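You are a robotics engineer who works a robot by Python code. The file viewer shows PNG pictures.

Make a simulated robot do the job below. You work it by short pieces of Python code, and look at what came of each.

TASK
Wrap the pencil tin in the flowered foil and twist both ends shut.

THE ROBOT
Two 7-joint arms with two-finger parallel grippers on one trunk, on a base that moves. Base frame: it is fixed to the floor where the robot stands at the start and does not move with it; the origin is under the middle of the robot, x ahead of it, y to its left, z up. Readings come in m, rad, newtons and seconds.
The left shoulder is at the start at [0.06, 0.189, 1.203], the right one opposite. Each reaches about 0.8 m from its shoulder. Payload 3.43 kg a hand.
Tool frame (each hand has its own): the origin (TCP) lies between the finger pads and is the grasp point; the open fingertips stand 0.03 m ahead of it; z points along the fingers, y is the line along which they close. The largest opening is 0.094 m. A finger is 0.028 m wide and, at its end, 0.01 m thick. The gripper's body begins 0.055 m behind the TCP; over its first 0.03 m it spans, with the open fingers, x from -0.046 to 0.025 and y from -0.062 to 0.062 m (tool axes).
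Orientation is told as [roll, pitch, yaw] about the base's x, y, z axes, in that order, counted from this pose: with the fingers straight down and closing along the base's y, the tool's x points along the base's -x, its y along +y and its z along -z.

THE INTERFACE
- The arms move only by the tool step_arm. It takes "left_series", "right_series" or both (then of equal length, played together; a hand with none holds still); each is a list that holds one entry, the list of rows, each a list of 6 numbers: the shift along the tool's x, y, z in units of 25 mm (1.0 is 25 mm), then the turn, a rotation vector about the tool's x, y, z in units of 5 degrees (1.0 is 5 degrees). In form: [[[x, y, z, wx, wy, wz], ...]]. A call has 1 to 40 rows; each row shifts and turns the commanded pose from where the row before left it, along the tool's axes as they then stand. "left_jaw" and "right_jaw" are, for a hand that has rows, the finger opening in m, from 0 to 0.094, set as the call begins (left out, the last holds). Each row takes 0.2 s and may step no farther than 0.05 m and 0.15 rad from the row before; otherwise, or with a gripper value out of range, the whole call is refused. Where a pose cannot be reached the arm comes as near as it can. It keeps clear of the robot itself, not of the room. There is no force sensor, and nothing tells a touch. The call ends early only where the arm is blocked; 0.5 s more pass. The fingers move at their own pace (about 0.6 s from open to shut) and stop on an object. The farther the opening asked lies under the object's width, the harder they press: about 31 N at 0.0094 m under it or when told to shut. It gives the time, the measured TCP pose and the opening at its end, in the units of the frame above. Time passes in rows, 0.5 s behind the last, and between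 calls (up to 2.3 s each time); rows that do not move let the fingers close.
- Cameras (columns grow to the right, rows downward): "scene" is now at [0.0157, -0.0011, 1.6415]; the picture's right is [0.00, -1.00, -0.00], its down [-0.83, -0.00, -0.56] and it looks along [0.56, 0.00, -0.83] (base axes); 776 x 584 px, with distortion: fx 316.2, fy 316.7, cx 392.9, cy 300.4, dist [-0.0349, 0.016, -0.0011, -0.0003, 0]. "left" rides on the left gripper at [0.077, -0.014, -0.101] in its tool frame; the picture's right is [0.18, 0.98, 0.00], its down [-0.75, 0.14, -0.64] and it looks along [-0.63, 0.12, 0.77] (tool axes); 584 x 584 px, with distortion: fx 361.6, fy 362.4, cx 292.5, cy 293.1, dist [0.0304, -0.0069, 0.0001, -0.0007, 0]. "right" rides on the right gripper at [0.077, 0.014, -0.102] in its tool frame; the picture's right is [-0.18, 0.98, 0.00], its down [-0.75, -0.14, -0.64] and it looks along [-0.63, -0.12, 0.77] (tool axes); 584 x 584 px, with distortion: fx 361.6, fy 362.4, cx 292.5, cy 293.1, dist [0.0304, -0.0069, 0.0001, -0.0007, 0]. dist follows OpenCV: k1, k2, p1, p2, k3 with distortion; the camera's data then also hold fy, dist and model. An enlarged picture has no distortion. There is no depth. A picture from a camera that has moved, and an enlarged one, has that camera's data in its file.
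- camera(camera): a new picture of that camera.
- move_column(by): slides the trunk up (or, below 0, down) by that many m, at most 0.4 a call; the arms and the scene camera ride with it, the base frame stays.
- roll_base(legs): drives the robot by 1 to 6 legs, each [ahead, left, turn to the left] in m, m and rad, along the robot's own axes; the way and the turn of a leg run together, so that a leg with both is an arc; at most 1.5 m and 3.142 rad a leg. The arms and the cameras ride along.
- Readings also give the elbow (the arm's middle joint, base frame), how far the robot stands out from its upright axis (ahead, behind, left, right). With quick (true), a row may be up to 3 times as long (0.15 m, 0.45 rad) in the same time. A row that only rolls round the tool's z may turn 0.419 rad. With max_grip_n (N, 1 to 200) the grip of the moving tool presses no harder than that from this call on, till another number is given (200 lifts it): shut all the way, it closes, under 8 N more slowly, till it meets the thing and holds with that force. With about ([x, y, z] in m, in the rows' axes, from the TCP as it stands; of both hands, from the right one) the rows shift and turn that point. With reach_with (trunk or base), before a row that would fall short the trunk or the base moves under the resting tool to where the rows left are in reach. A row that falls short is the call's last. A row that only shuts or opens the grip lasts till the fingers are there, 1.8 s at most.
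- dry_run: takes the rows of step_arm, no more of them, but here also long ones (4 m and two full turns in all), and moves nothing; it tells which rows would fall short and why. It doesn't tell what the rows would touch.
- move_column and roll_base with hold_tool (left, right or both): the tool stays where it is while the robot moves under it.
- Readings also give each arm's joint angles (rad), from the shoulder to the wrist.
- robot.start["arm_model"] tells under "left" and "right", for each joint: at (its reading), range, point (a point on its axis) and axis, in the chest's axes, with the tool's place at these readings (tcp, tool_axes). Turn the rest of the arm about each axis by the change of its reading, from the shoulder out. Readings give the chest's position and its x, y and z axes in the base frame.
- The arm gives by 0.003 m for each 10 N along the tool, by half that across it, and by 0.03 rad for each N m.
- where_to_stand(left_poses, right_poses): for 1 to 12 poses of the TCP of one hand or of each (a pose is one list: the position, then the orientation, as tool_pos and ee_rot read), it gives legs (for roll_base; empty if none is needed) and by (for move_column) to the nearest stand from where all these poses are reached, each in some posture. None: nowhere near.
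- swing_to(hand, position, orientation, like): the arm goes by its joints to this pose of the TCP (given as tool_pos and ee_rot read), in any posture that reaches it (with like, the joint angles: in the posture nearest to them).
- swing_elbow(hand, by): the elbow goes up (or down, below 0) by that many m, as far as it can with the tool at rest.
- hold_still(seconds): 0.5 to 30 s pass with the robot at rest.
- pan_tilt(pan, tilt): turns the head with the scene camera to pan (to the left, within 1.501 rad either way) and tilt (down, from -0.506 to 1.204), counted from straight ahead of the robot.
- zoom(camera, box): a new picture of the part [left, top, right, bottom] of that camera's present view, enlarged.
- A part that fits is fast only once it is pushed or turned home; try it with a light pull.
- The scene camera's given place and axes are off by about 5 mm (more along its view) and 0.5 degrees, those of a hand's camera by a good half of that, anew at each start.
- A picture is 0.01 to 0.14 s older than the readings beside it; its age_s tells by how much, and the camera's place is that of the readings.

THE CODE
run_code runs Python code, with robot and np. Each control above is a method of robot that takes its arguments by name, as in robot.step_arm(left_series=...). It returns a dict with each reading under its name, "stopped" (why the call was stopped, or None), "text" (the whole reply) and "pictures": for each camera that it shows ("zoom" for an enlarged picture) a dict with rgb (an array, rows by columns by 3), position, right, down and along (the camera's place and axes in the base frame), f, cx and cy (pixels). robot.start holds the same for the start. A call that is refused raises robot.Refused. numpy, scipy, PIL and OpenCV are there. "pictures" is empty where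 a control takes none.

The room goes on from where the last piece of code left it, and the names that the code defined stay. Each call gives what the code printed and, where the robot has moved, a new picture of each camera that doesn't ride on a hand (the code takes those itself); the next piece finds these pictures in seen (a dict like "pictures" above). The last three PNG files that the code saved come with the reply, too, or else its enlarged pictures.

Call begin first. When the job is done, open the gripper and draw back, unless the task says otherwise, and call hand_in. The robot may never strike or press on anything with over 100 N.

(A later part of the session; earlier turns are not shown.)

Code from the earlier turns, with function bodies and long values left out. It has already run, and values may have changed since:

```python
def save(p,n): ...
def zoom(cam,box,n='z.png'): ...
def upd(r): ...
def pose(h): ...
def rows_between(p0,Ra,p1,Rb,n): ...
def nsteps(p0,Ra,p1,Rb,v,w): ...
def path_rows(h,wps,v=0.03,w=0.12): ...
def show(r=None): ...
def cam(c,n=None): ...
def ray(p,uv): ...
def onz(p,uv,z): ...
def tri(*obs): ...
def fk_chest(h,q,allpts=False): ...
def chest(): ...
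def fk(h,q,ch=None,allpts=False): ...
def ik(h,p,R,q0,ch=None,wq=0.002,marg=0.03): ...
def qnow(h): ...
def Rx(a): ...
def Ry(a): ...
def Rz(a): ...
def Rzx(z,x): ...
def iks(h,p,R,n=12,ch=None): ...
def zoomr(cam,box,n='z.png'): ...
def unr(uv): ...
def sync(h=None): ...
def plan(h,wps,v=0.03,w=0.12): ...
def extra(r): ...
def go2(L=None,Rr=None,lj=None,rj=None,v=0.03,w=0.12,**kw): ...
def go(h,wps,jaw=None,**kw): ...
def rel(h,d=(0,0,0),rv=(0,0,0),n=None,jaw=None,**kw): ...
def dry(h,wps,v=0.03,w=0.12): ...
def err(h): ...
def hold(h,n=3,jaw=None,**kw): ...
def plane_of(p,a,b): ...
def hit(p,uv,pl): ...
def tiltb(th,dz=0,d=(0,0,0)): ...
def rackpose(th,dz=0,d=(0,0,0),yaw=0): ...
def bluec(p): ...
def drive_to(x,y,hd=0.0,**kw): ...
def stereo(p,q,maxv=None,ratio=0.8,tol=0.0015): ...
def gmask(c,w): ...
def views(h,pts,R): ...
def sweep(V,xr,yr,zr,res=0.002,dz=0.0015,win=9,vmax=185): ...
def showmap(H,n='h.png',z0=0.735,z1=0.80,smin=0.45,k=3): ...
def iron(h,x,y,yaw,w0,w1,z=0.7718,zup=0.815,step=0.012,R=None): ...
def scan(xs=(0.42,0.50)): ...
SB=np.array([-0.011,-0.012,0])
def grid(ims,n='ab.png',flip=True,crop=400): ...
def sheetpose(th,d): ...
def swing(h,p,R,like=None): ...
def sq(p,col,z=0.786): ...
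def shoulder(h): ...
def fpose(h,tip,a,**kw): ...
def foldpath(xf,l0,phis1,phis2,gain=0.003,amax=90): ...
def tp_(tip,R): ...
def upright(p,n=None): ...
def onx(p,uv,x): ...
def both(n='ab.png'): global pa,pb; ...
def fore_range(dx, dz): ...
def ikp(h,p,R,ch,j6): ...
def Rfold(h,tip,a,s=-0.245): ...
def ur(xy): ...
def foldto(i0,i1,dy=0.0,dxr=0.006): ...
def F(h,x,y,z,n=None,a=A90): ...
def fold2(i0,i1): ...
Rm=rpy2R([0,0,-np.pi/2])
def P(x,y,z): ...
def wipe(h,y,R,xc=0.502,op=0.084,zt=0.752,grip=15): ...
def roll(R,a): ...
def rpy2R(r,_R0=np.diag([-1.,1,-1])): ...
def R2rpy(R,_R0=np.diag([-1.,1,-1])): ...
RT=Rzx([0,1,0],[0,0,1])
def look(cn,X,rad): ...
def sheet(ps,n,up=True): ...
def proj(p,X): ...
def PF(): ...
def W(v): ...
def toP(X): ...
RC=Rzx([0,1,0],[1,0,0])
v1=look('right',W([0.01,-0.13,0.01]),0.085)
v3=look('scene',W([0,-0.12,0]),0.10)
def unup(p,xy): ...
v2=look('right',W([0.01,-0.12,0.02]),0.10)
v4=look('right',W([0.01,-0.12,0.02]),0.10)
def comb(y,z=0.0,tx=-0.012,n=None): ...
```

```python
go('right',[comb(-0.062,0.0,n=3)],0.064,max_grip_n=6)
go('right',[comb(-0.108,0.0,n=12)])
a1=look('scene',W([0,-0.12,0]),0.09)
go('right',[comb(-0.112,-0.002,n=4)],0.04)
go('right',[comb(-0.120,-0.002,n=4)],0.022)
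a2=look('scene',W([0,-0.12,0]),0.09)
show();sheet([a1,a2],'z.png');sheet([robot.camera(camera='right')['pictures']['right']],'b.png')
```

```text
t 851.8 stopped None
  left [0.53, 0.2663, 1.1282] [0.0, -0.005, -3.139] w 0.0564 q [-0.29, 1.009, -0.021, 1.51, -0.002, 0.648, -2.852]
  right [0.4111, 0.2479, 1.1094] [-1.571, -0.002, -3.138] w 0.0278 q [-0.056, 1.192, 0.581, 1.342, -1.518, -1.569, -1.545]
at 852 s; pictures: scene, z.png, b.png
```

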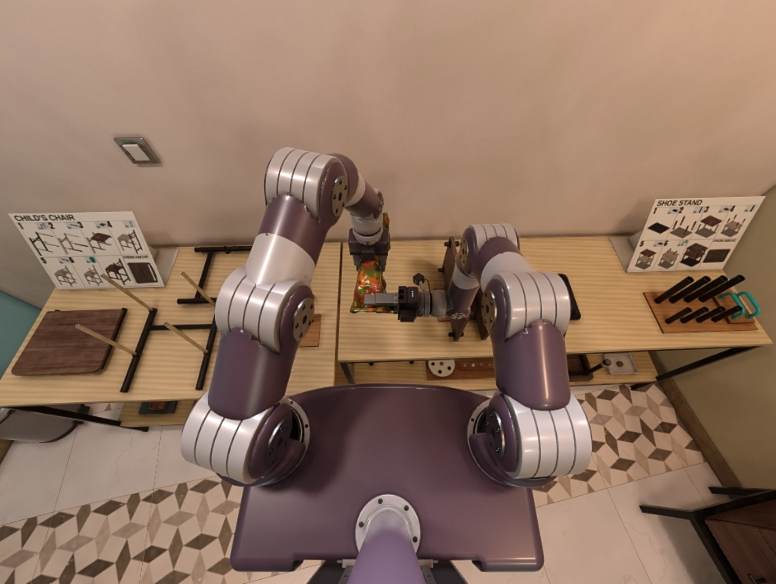

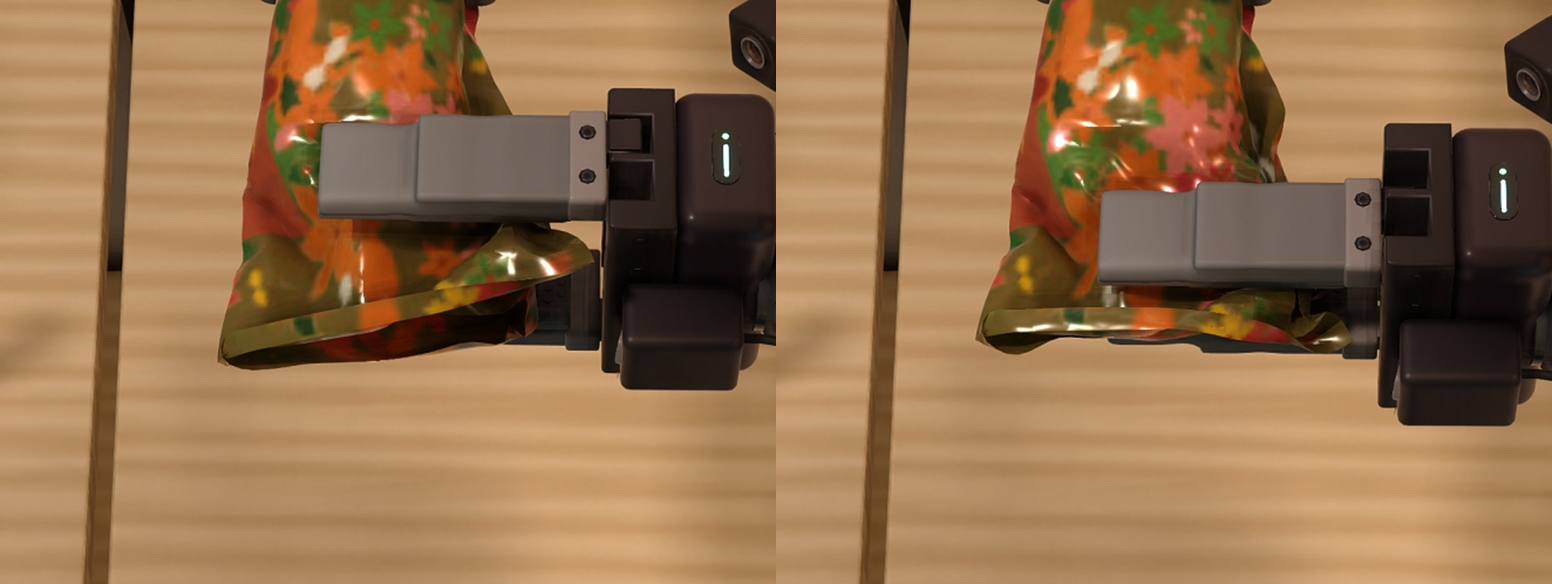

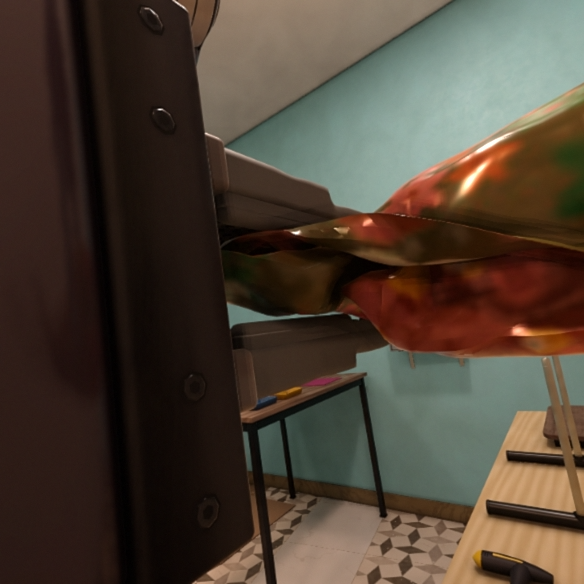

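```python
go('right',[comb(-0.122,-0.002,n=8)],0.009);show()
a0=look('scene',W([0,-0.13,0]),0.08)
go('right',[comb(-0.145,-0.002,n=10)]);show()
a1=look('scene',W([0,-0.13,0]),0.08)
sheet([a0,a1],'z.png');sheet([robot.camera(camera='right')['pictures']['right']],'b.png')
```

```text
t 854.8 stopped None
  left [0.5299, 0.2663, 1.1282] [0.0, -0.005, -3.139] w 0.0564 q [-0.29, 1.009, -0.021, 1.51, -0.002, 0.648, -2.85]
  right [0.4095, 0.2466, 1.1079] [-1.572, -0.004, -3.142] w 0.0092 q [-0.056, 1.189, 0.588, 1.347, -1.515, -1.571, -1.552]
t 857.1 stopped None
  left [0.5298, 0.2663, 1.1281] [0.0, -0.005, -3.139] w 0.0564 q [-0.29, 1.009, -0.021, 1.51, -0.002, 0.648, -2.85]
  right [0.3852, 0.2469, 1.1093] [-1.572, -0.004, -3.142] w 0.0092 q [-0.059, 1.157, 0.635, 1.403, -1.511, -1.574, -1.623]
at 857 s; pictures: scene, z.png, b.png
```

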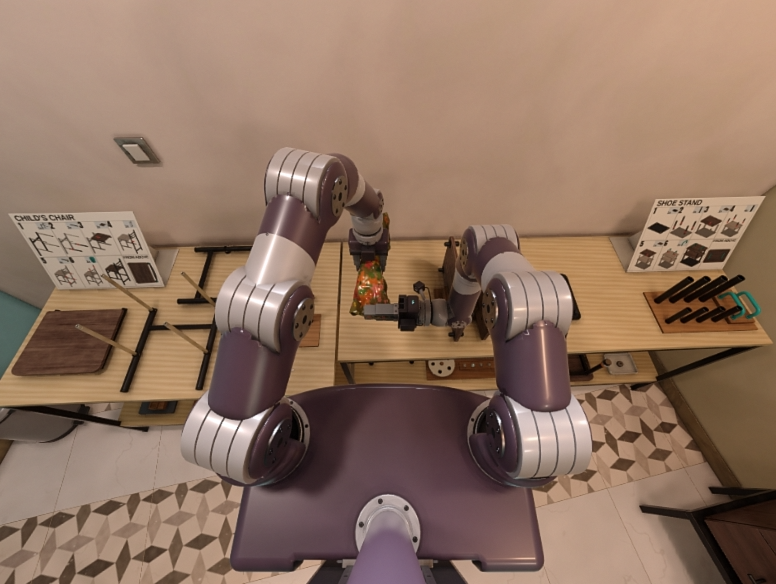

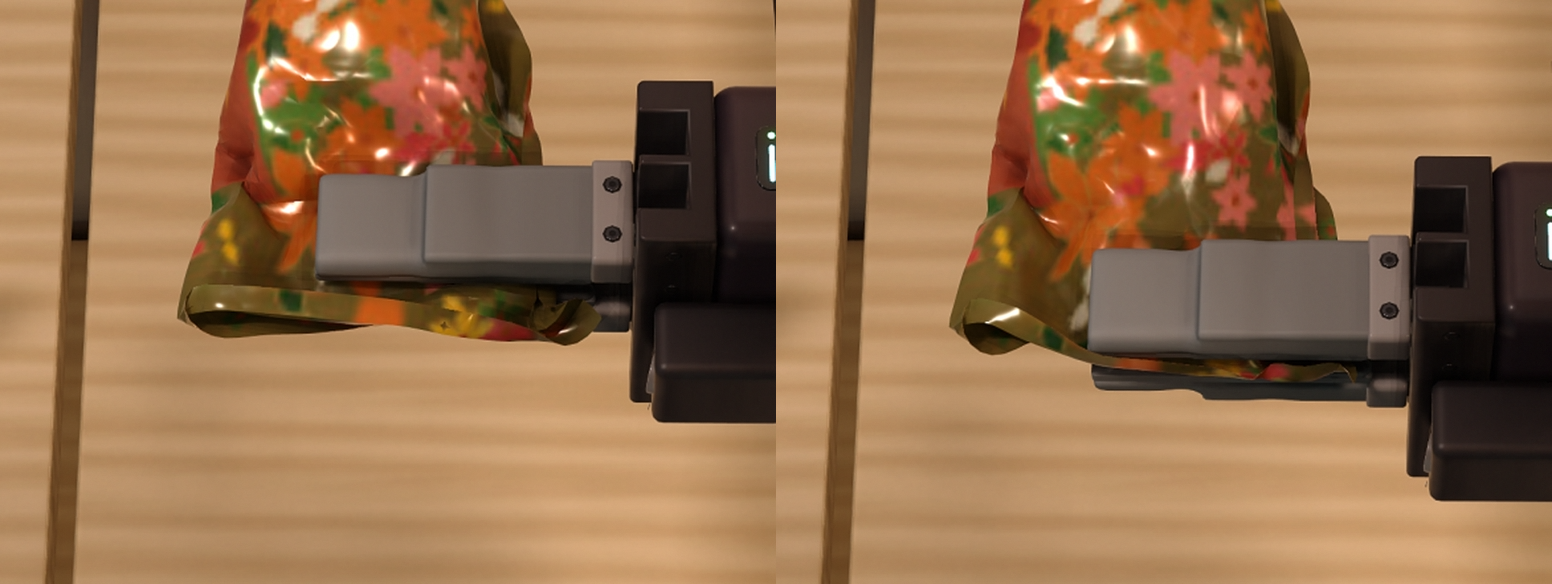

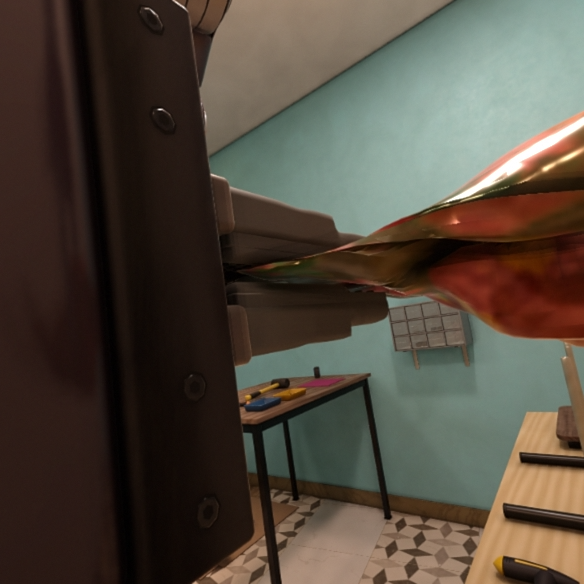

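```python
go('right',[comb(-0.146,-0.002,n=8)],0.004,max_grip_n=3);show()
go('right',[comb(-0.160,-0.002,n=8)]);show()
a0=look('scene',W([0,-0.13,0]),0.08)
go('right',[comb(-0.20,-0.002,n=14)]);show()
a1=look('scene',W([0,-0.13,0]),0.08)
sheet([a0,a1],'z.png');sheet([robot.camera(camera='right')['pictures']['right']],'b.png')
```

```text
t 859.1 stopped None
  left [0.5298, 0.2663, 1.1282] [0.0, -0.005, -3.139] w 0.0564 q [-0.29, 1.009, -0.021, 1.51, 0.0, 0.648, -2.852]
  right [0.3844, 0.2475, 1.1085] [-1.572, -0.006, -3.142] w 0.0064 q [-0.058, 1.157, 0.637, 1.405, -1.513, -1.576, -1.625]
t 861.0 stopped None
  left [0.5253, 0.2672, 1.1259] [-0.001, -0.014, 3.14] w 0.0564 q [-0.29, 1.009, -0.019, 1.513, 0.003, 0.653, -2.857]
  right [0.3736, 0.2473, 1.1091] [-1.572, -0.002, 3.143] w 0.0064 q [-0.061, 1.14, 0.663, 1.433, -1.51, -1.578, -1.665]
t 864.2 stopped None
  left [0.5243, 0.2655, 1.1266] [-0.004, -0.02, 3.134] w 0.0564 q [-0.291, 1.009, -0.017, 1.515, 0.003, 0.653, -2.862]
  right [0.3355, 0.2488, 1.1075] [-1.572, 0.003, -3.138] w 0.0058 q [-0.072, 1.136, 0.688, 1.545, -1.504, -1.587, -1.801]
at 865 s; pictures: scene, z.png, b.png
```

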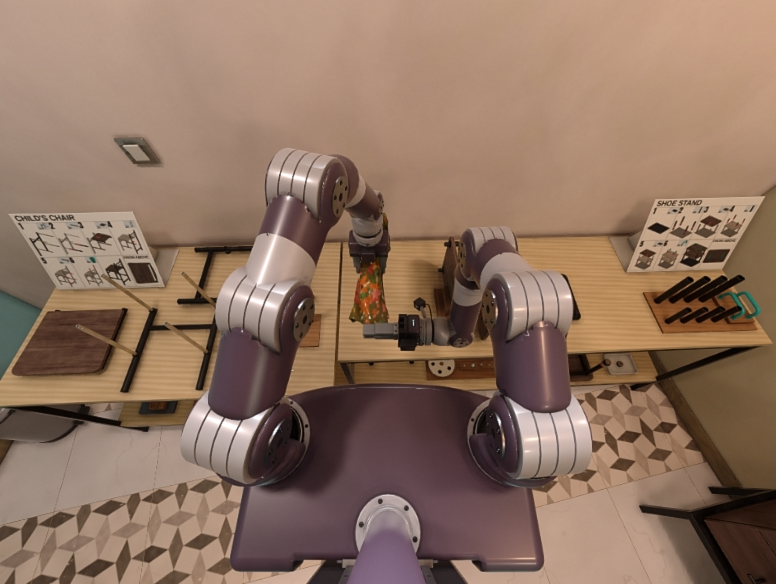

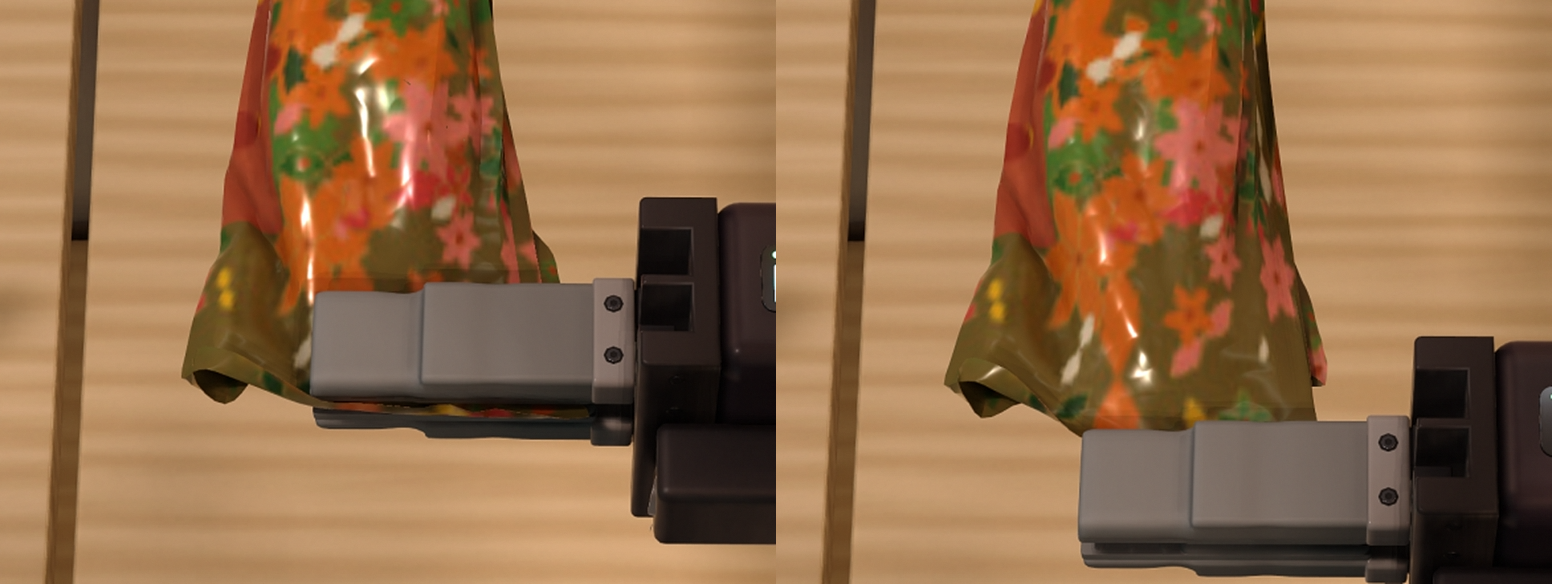

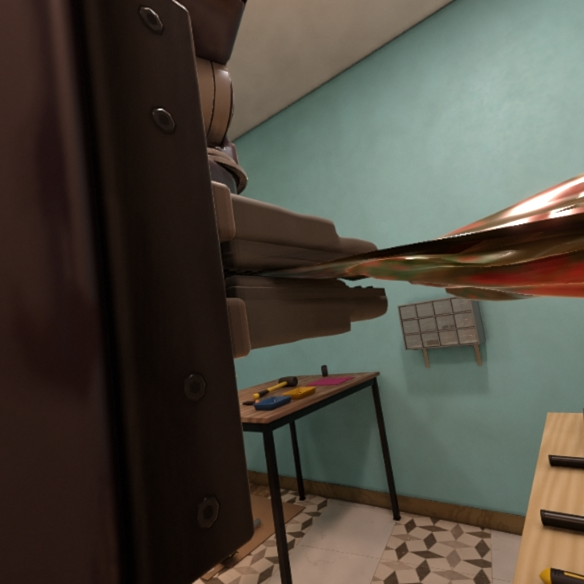

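```python
hold('right',4,0.04);show()
go('right',[comb(-0.20,0.0,0.06,n=5),comb(-0.15,0.015,0.14,n=6)],0.094)
v1=look('right',W([0.01,-0.13,0.0]),0.085)
a1=look('scene',W([0,-0.11,0]),0.10)
go('right',[comb(-0.11,0.015,0.14)])
v2=look('right',W([0.01,-0.12,0.0]),0.085)
sheet([a1],'z.png');sheet([v1,v2],'b.png');show()
```

```text
t 868.9 stopped None
  left [0.53, 0.2652, 1.1296] [-0.003, -0.006, -3.14] w 0.0564 q [-0.29, 1.011, -0.021, 1.508, -0.002, 0.646, -2.85]
  right [0.3297, 0.2466, 1.1086] [-1.571, -0.003, -3.14] w 0.0402 q [-0.072, 1.136, 0.698, 1.553, -1.503, -1.59, -1.817]
t 873.6 stopped None
  left [0.5292, 0.2663, 1.1288] [-0.003, -0.006, -3.14] w 0.0564 q [-0.29, 1.011, -0.021, 1.51, -0.002, 0.646, -2.85]
  right [0.4188, 0.0975, 1.1254] [-1.571, -0.004, -3.14] w 0.0939 q [0.365, 1.199, 0.497, 1.316, -1.932, -1.618, -1.449]
at 874 s; pictures: scene, z.png, b.png
```

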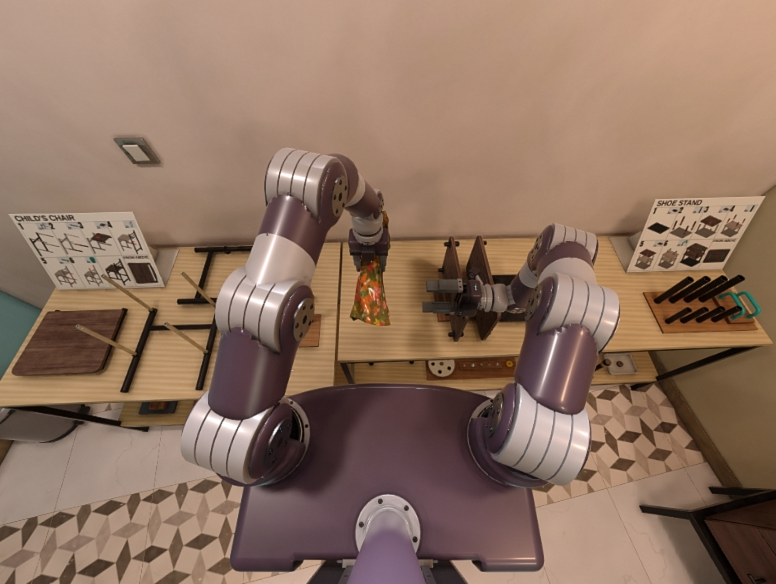

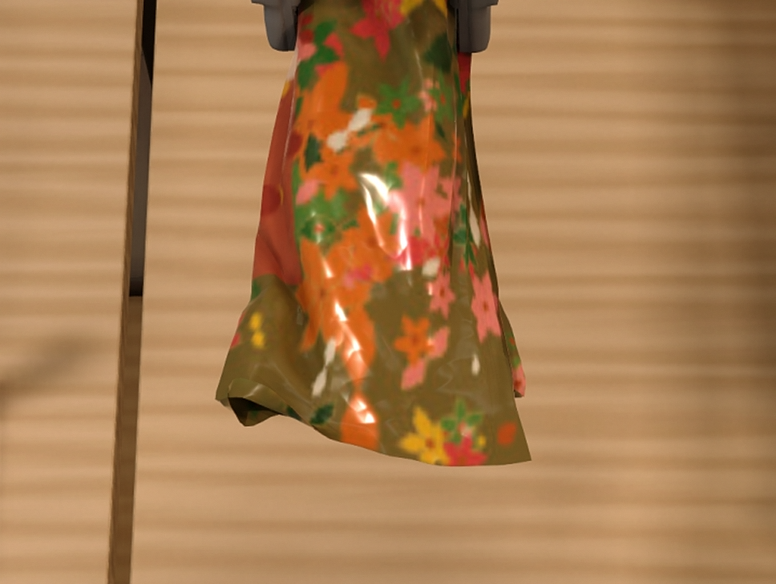

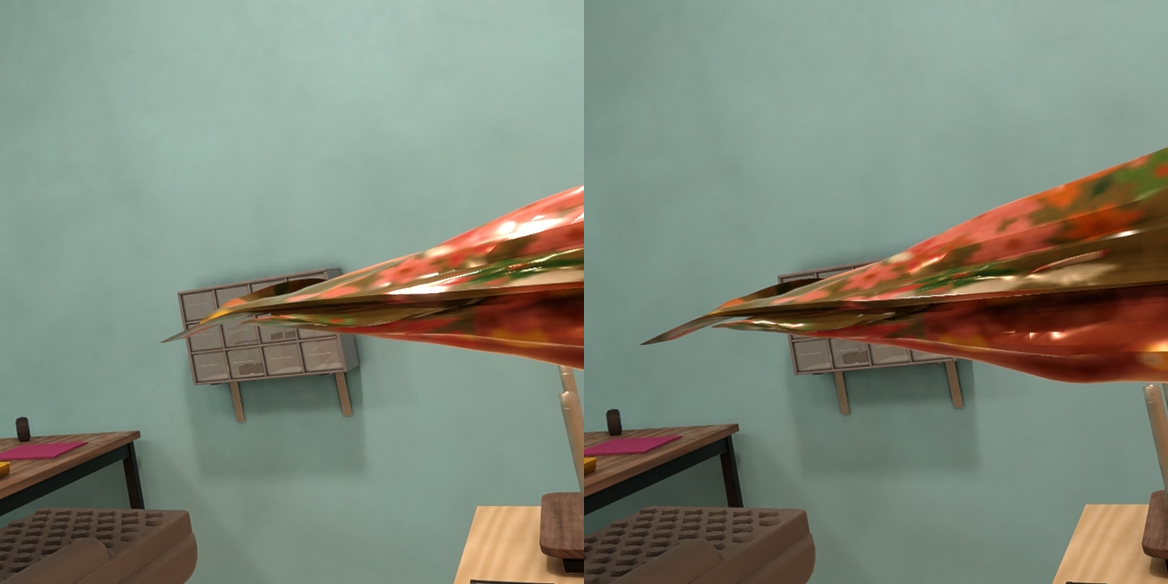

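```python
HC=P(0.46,0.33,1.128)
go('right',[(P(0.44,0.04,1.15),RC)])
go2([(P(0.50,0.31,1.128),Rz(-np.pi/4)@Rm),(HC,Rm)],[(P(0.45,0.03,1.17),RT)])
go('right',[(P(0.455,0.06,1.15),RT)])
v1=look('right',W([0,-0.14,0]),0.075)
a1=look('scene',W([0,-0.10,0]),0.09)
sheet([a1],'z.png');sheet([v1],'b.png');show()
def RG(a): # hand pitched down by a (parcel frame), camera up/outward
    c_,Q=PF();return Q@Rx(-a)@RT
for a in (30,45,60,70):
    R_=RG(np.radians(a));tip=W([0.003,-0.11,-0.03])
    q_,e1,e2=ik('right',tip-0.03*R_[:,2],R_,qnow('right'));print(a,R_[:,2].round(2),R_[:,0].round(2),q_.round(2),round(e1,4),round(e2,3))
```

```text
t 879.6 stopped None
  left [0.46, 0.3331, 1.1292] [-0.003, 0.001, -1.575] w 0.0564 q [-0.18, 0.773, 0.133, 1.843, 0.003, 0.393, -1.398]
  right [0.4546, 0.0619, 1.1519] [3.129, 1.567, 1.561] w 0.0939 q [0.414, 1.126, 0.607, 1.075, -1.965, -1.707, -2.838]
30 [ 0.    0.87 -0.5 ] [0.   0.5  0.87] [ 0.02  0.89  0.71  1.26 -1.75 -1.08 -2.82] 0.0 0.0
45 [ 0.    0.71 -0.71] [0.   0.71 0.71] [-0.07  0.75  0.69  1.37 -1.82 -0.82 -2.68] 0.0 0.0
60 [ 0.    0.5  -0.87] [0.   0.87 0.5 ] [-0.2   0.69  0.6   1.46 -2.02 -0.58 -2.39] 0.0 0.0
70 [ 0.    0.34 -0.94] [0.   0.94 0.34] [-0.29  0.7   0.5   1.51 -2.31 -0.46 -2.04] 0.0 0.0
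at 880 s; pictures: scene, z.png, b.png
```

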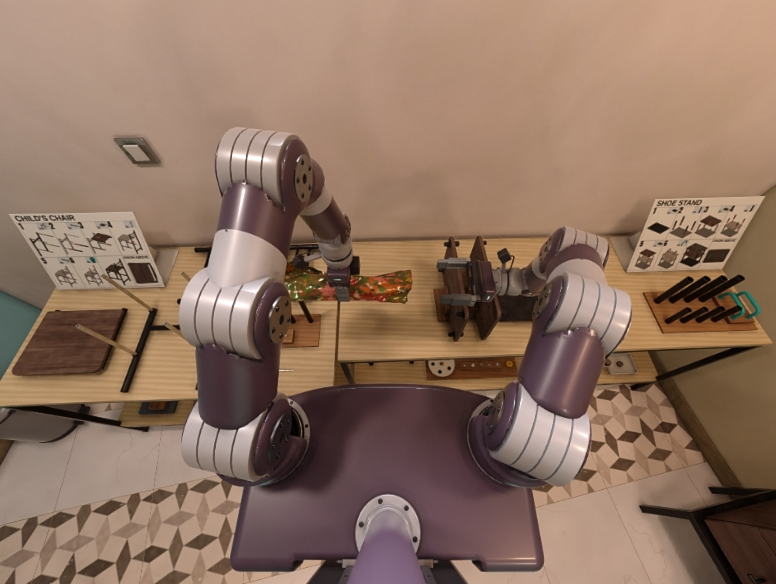

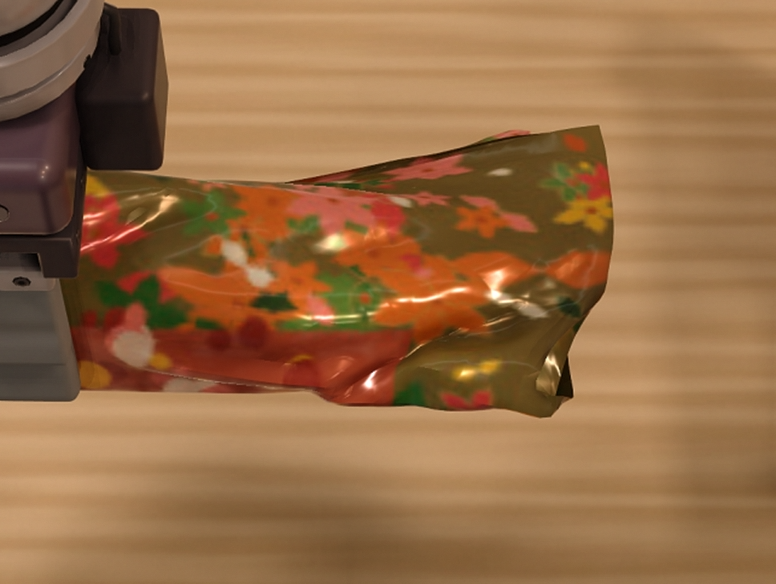

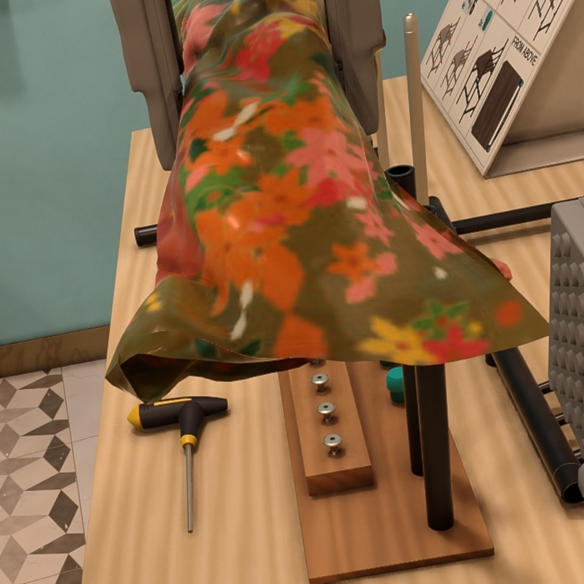

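```python
def RGo(a): # as RG but camera outward
    return RG(a)@Rz(np.pi)
A70=np.radians(70)
def gp(y,z=-0.03,x=0.003,n=None,a=A70):
    R_=RGo(a);t_=tp_(W([x,y,z]),R_);return t_+(n,) if n else t_
wps=[(P(0.455,0.07,1.2),RG(np.radians(30))@Rz(np.pi/2)),gp(-0.17,0.08),gp(-0.105,0.05)]
if dry('right',wps):
    r=go('right',wps);show()
v1=robot.camera(camera='right')['pictures']['right']
a1=look('scene',W([0,-0.10,0.04]),0.14)
sheet([a1],'z.png');sheet([v1],'b.png')
```

```text
right 32 every row is in reach
t 887.3 stopped None
  left [0.4581, 0.3317, 1.1272] [-0.003, -0.001, -1.575] w 0.0564 q [-0.18, 0.787, 0.138, 1.838, 0.003, 0.38, -1.398]
  right [0.4628, 0.2155, 1.1905] [0.004, -0.347, 1.57] w 0.0939 q [-0.302, 0.7, 0.106, 1.806, -2.442, -0.531, 1.264]
at 887 s; pictures: scene, z.png, b.png
```

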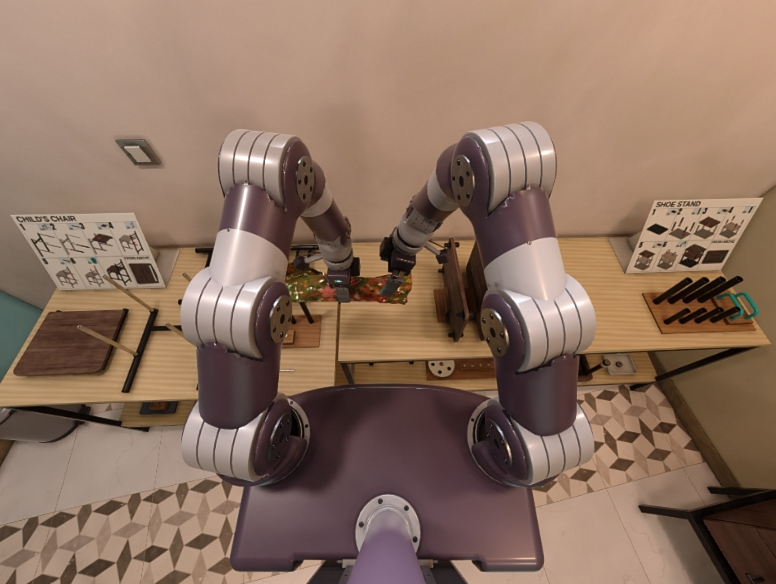

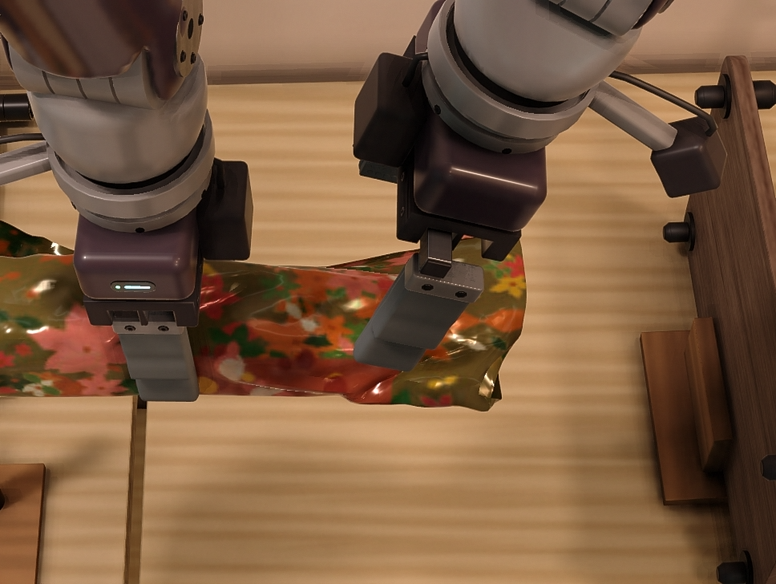

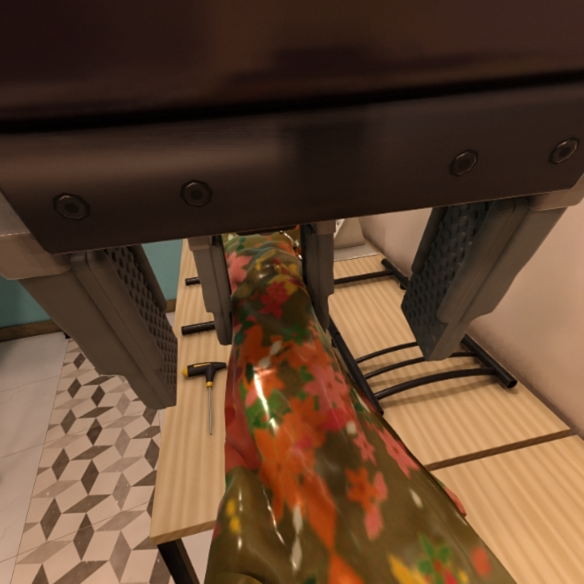

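```python
go('right',[gp(-0.095,0.02,n=4),gp(-0.092,-0.034,n=8)])
b0=robot.camera(camera='right')['pictures']['right']
go('right',[gp(-0.112,-0.034,0.001,n=6)],0.07,max_grip_n=8)
go('right',[gp(-0.114,-0.034,0.0,n=5)],0.045);show()
b1=robot.camera(camera='right')['pictures']['right']
a1=look('scene',W([0,-0.12,0.0]),0.09)
sheet([a1],'z.png');sheet([b0,b1],'b.png')
```

```text
t 894.9 stopped None
  left [0.4581, 0.3315, 1.1272] [-0.003, -0.001, -1.575] w 0.0564 q [-0.18, 0.787, 0.138, 1.838, 0.003, 0.38, -1.398]
  right [0.4608, 0.2072, 1.1042] [-0.002, -0.344, 1.568] w 0.0449 q [-0.283, 0.852, 0.234, 1.703, -2.192, -0.41, 0.962]
at 895 s; pictures: scene, z.png, b.png
```

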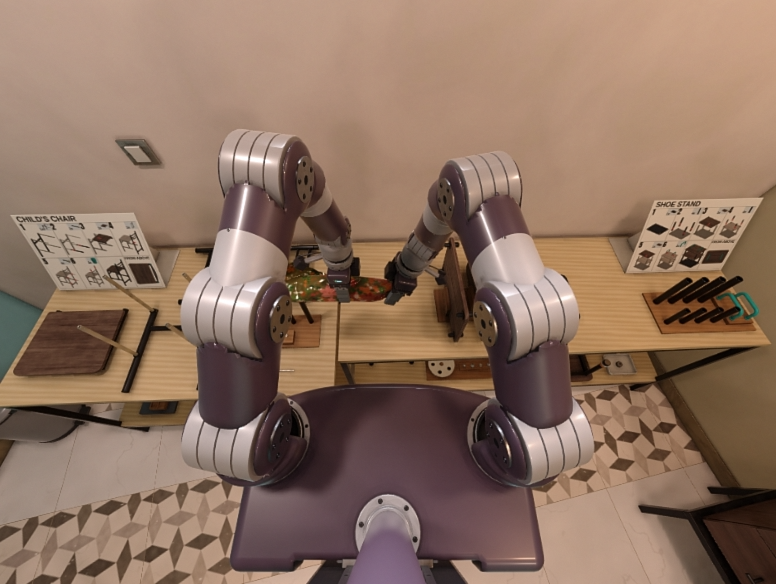

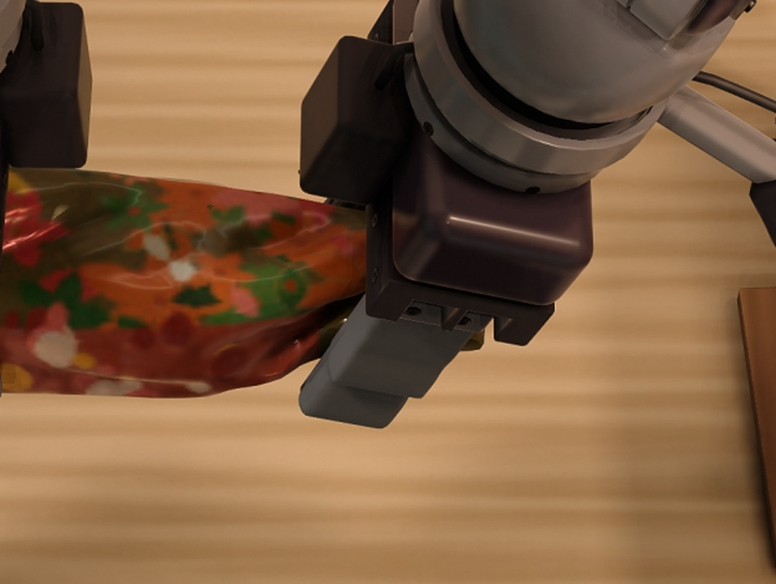

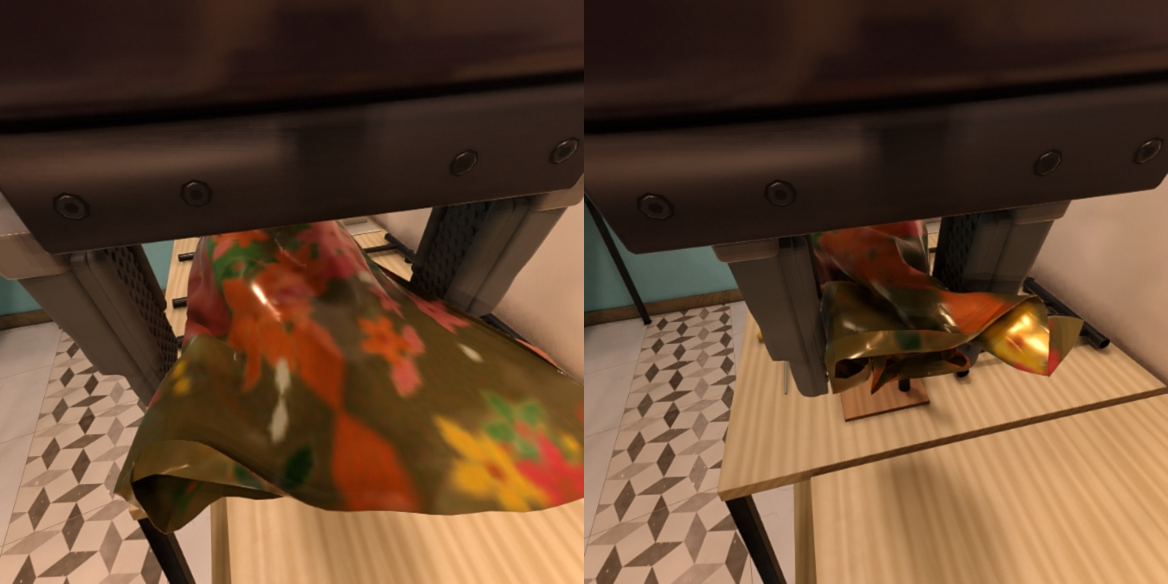

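```python
go('right',[gp(-0.135,-0.034,0.0,n=10)]);show()
b0=robot.camera(camera='right')['pictures']['right']
go('right',[gp(-0.135,-0.034,0.0,n=8)],0.018);show()
b1=robot.camera(camera='right')['pictures']['right']
hold('right',4,0.07)
b2=robot.camera(camera='right')['pictures']['right']
go('right',[gp(-0.16,0.06,n=6)])
b3=robot.camera(camera='right')['pictures']['right']
a1=look('scene',W([0,-0.12,0.0]),0.09)
sheet([a1],'z.png');sheet([b0,b1],'b.png');sheet([b2,b3],'c.png')
```

```text
t 897.2 stopped None
  left [0.4581, 0.3314, 1.1273] [-0.003, -0.001, -1.575] w 0.0564 q [-0.18, 0.787, 0.138, 1.838, 0.003, 0.38, -1.398]
  right [0.4607, 0.1855, 1.1045] [-0.002, -0.346, 1.57] w 0.0449 q [-0.23, 0.836, 0.251, 1.719, -2.189, -0.417, 0.906]
t 903.8 stopped None
  left [0.4581, 0.3315, 1.1273] [-0.002, -0.002, -1.571] w 0.0564 q [-0.18, 0.787, 0.138, 1.838, 0.003, 0.38, -1.398]
  right [0.4608, 0.1853, 1.1043] [0.0, -0.344, 1.57] w 0.0183 q [-0.23, 0.838, 0.246, 1.719, -2.197, -0.419, 0.915]
at 907 s; pictures: scene, z.png, b.png, c.png
```

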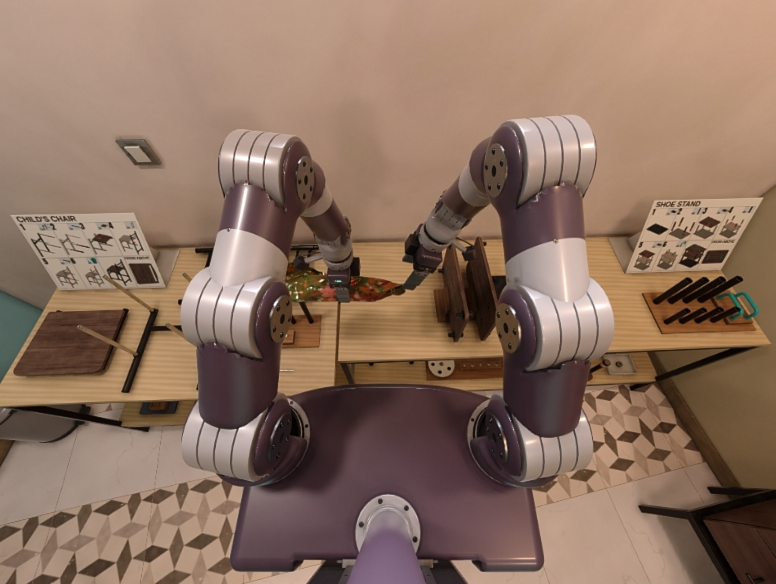

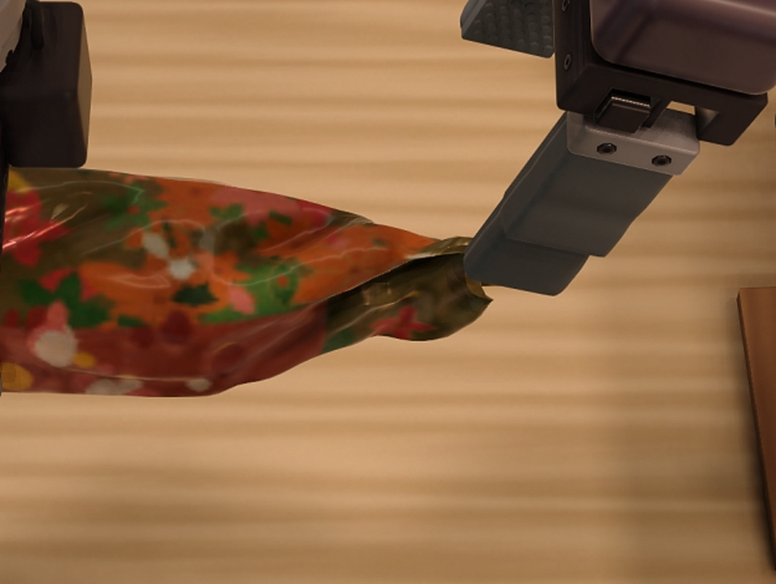

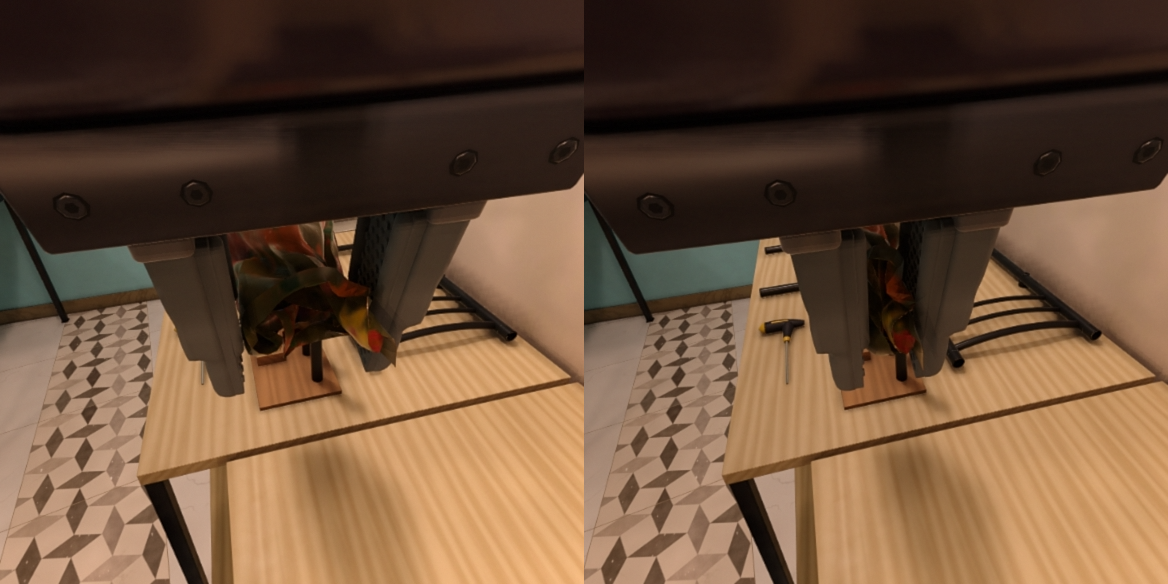

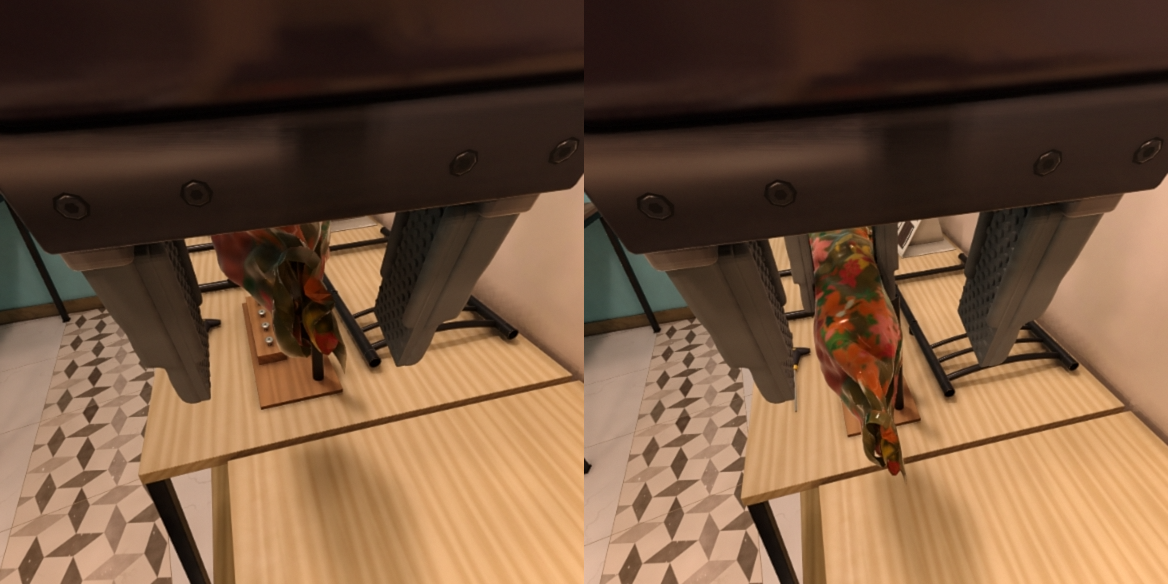

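```python
wps=[gp(-0.22,0.07),(P(0.455,0.06,1.18),RG(np.radians(30))@Rz(np.pi/2)),(P(0.46,0.07,1.13),RC)]
if dry('right',wps): r=go('right',wps)
v1=look('right',W([0,-0.14,0]),0.06)
go('right',[(P(0.46,0.07,1.13),RT)])
v2=look('right',W([0,-0.14,0]),0.06)
a1=look('scene',W([0,-0.11,0.0]),0.08)
sheet([a1],'z.png');sheet([v1,v2],'b.png');show()
```

```text
right 23 every row is in reach
t 915.8 stopped None
  left [0.4598, 0.3313, 1.1279] [-0.003, -0.001, -1.575] w 0.0564 q [-0.18, 0.787, 0.138, 1.838, 0.003, 0.38, -1.396]
  right [0.4607, 0.0711, 1.1293] [0.229, 1.567, -1.344] w 0.0694 q [0.389, 1.241, 0.539, 1.038, -1.941, -1.688, -2.843]
at 916 s; pictures: scene, z.png, b.png
```

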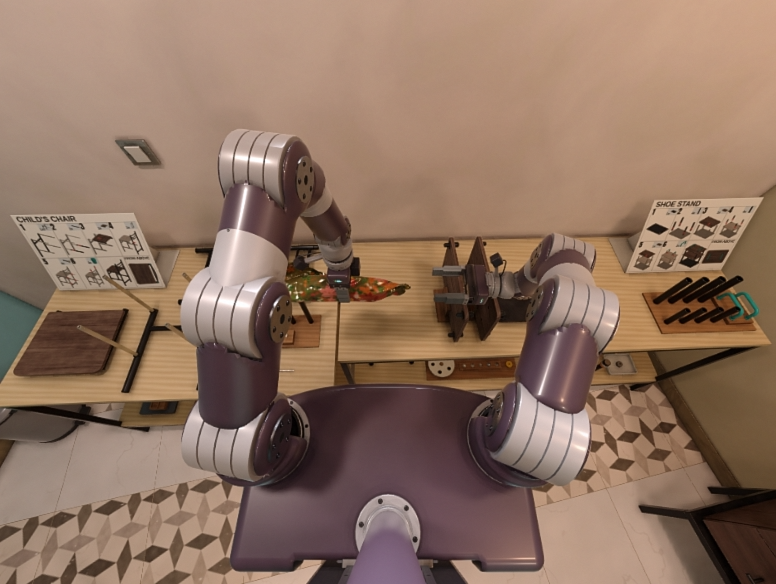

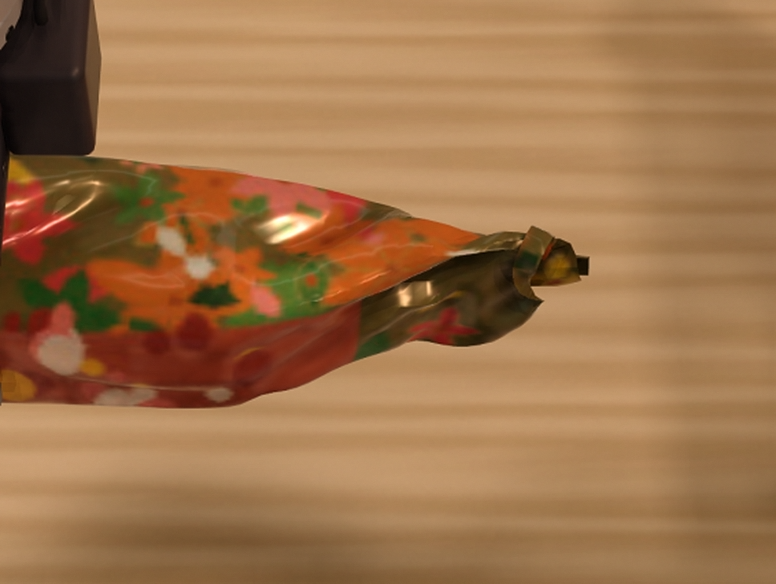

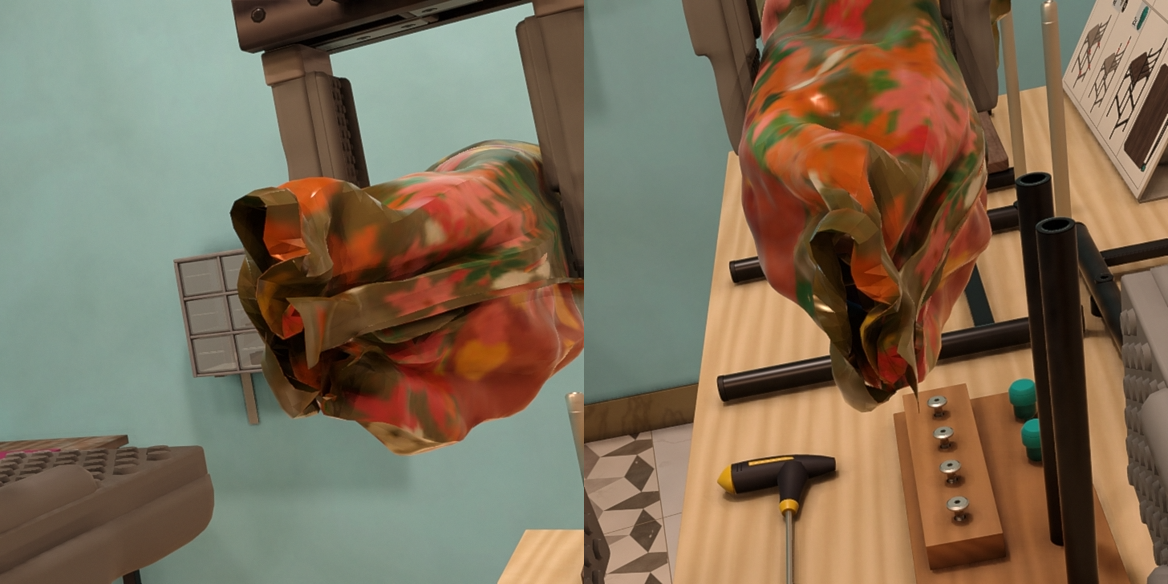

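```python
for nm,a,b in [('top rim',(250,197),(250,232)),('bottom',(298,415),(278,410)),('corner',(309,368),(335,412)),('orange',(292,245),(300,275))]:
    X,e=tri((v1,unup(v1,a)),(v2,unup(v2,b)));print(nm,toP(X).round(3),e)
for uv in [(540,300),(588,265),(235,403),(470,345),(525,240)]:
    o,d=ray(a1,uv);o=o+np.array(SB);print(uv,[toP(o+d*(z_-o[2])/d[2]).round(3) for z_ in (1.09,1.11,1.13)])
```

```text
top rim [-0.003 -0.151  0.019] [0.0023, 0.0023]
bottom [-0.007 -0.138 -0.026] [0.0024, 0.0024]
corner [ 0.007 -0.163 -0.014] [0.0021, 0.0021]
orange [ 0.004 -0.15   0.009] [0.0016, 0.0016]
(540, 300) [array([ 0.001, -0.164, -0.02 ]), array([-0.011, -0.163,  0.   ]), array([-0.024, -0.162,  0.02 ])]
(588, 265) [array([ 0.012, -0.177, -0.02 ]), array([-0.   , -0.176,  0.   ]), array([-0.013, -0.175,  0.02 ])]
(235, 403) [array([-0.032, -0.079, -0.02 ]), array([-0.044, -0.081,  0.   ]), array([-0.055, -0.082,  0.02 ])]
(470, 345) [array([-0.014, -0.144, -0.02 ]), array([-0.026, -0.144,  0.   ]), array([-0.037, -0.143,  0.02 ])]
(525, 240) [array([ 0.021, -0.16 , -0.02 ]), array([ 0.008, -0.159,  0.   ]), array([-0.005, -0.158,  0.02 ])]
at 916 s; pictures: none, as the robot has not moved
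```

```python
def tw(ytip,th,x=0.0,z=-0.002,n=None):
    c_,Q=PF();R_=Q@RT@Rz(np.radians(th));t_=tp_(W([x,ytip,z]),R_);return t_+(n,) if n else t_
go('right',[tw(-0.19,90)],0.075)
go('right',[tw(-0.134,90,n=8)])
b0=robot.camera(camera='right')['pictures']['right']
hold('right',8,0.02,max_grip_n=10);show()
b1=robot.camera(camera='right')['pictures']['right']
a1=look('scene',W([0,-0.11,0.0]),0.07)
sheet([a1],'z.png');sheet([b0,b1],'b.png')
```

```text
t 926.5 stopped None
  left [0.4598, 0.3317, 1.1278] [-0.003, -0.001, -1.575] w 0.0564 q [-0.18, 0.785, 0.138, 1.84, 0.003, 0.38, -1.396]
  right [0.46, 0.1687, 1.1074] [-1.575, -0.004, 3.14] w 0.02 q [0.157, 1.325, 0.436, 1.182, -1.723, -1.604, -1.372]
at 927 s; pictures: scene, z.png, b.png
```

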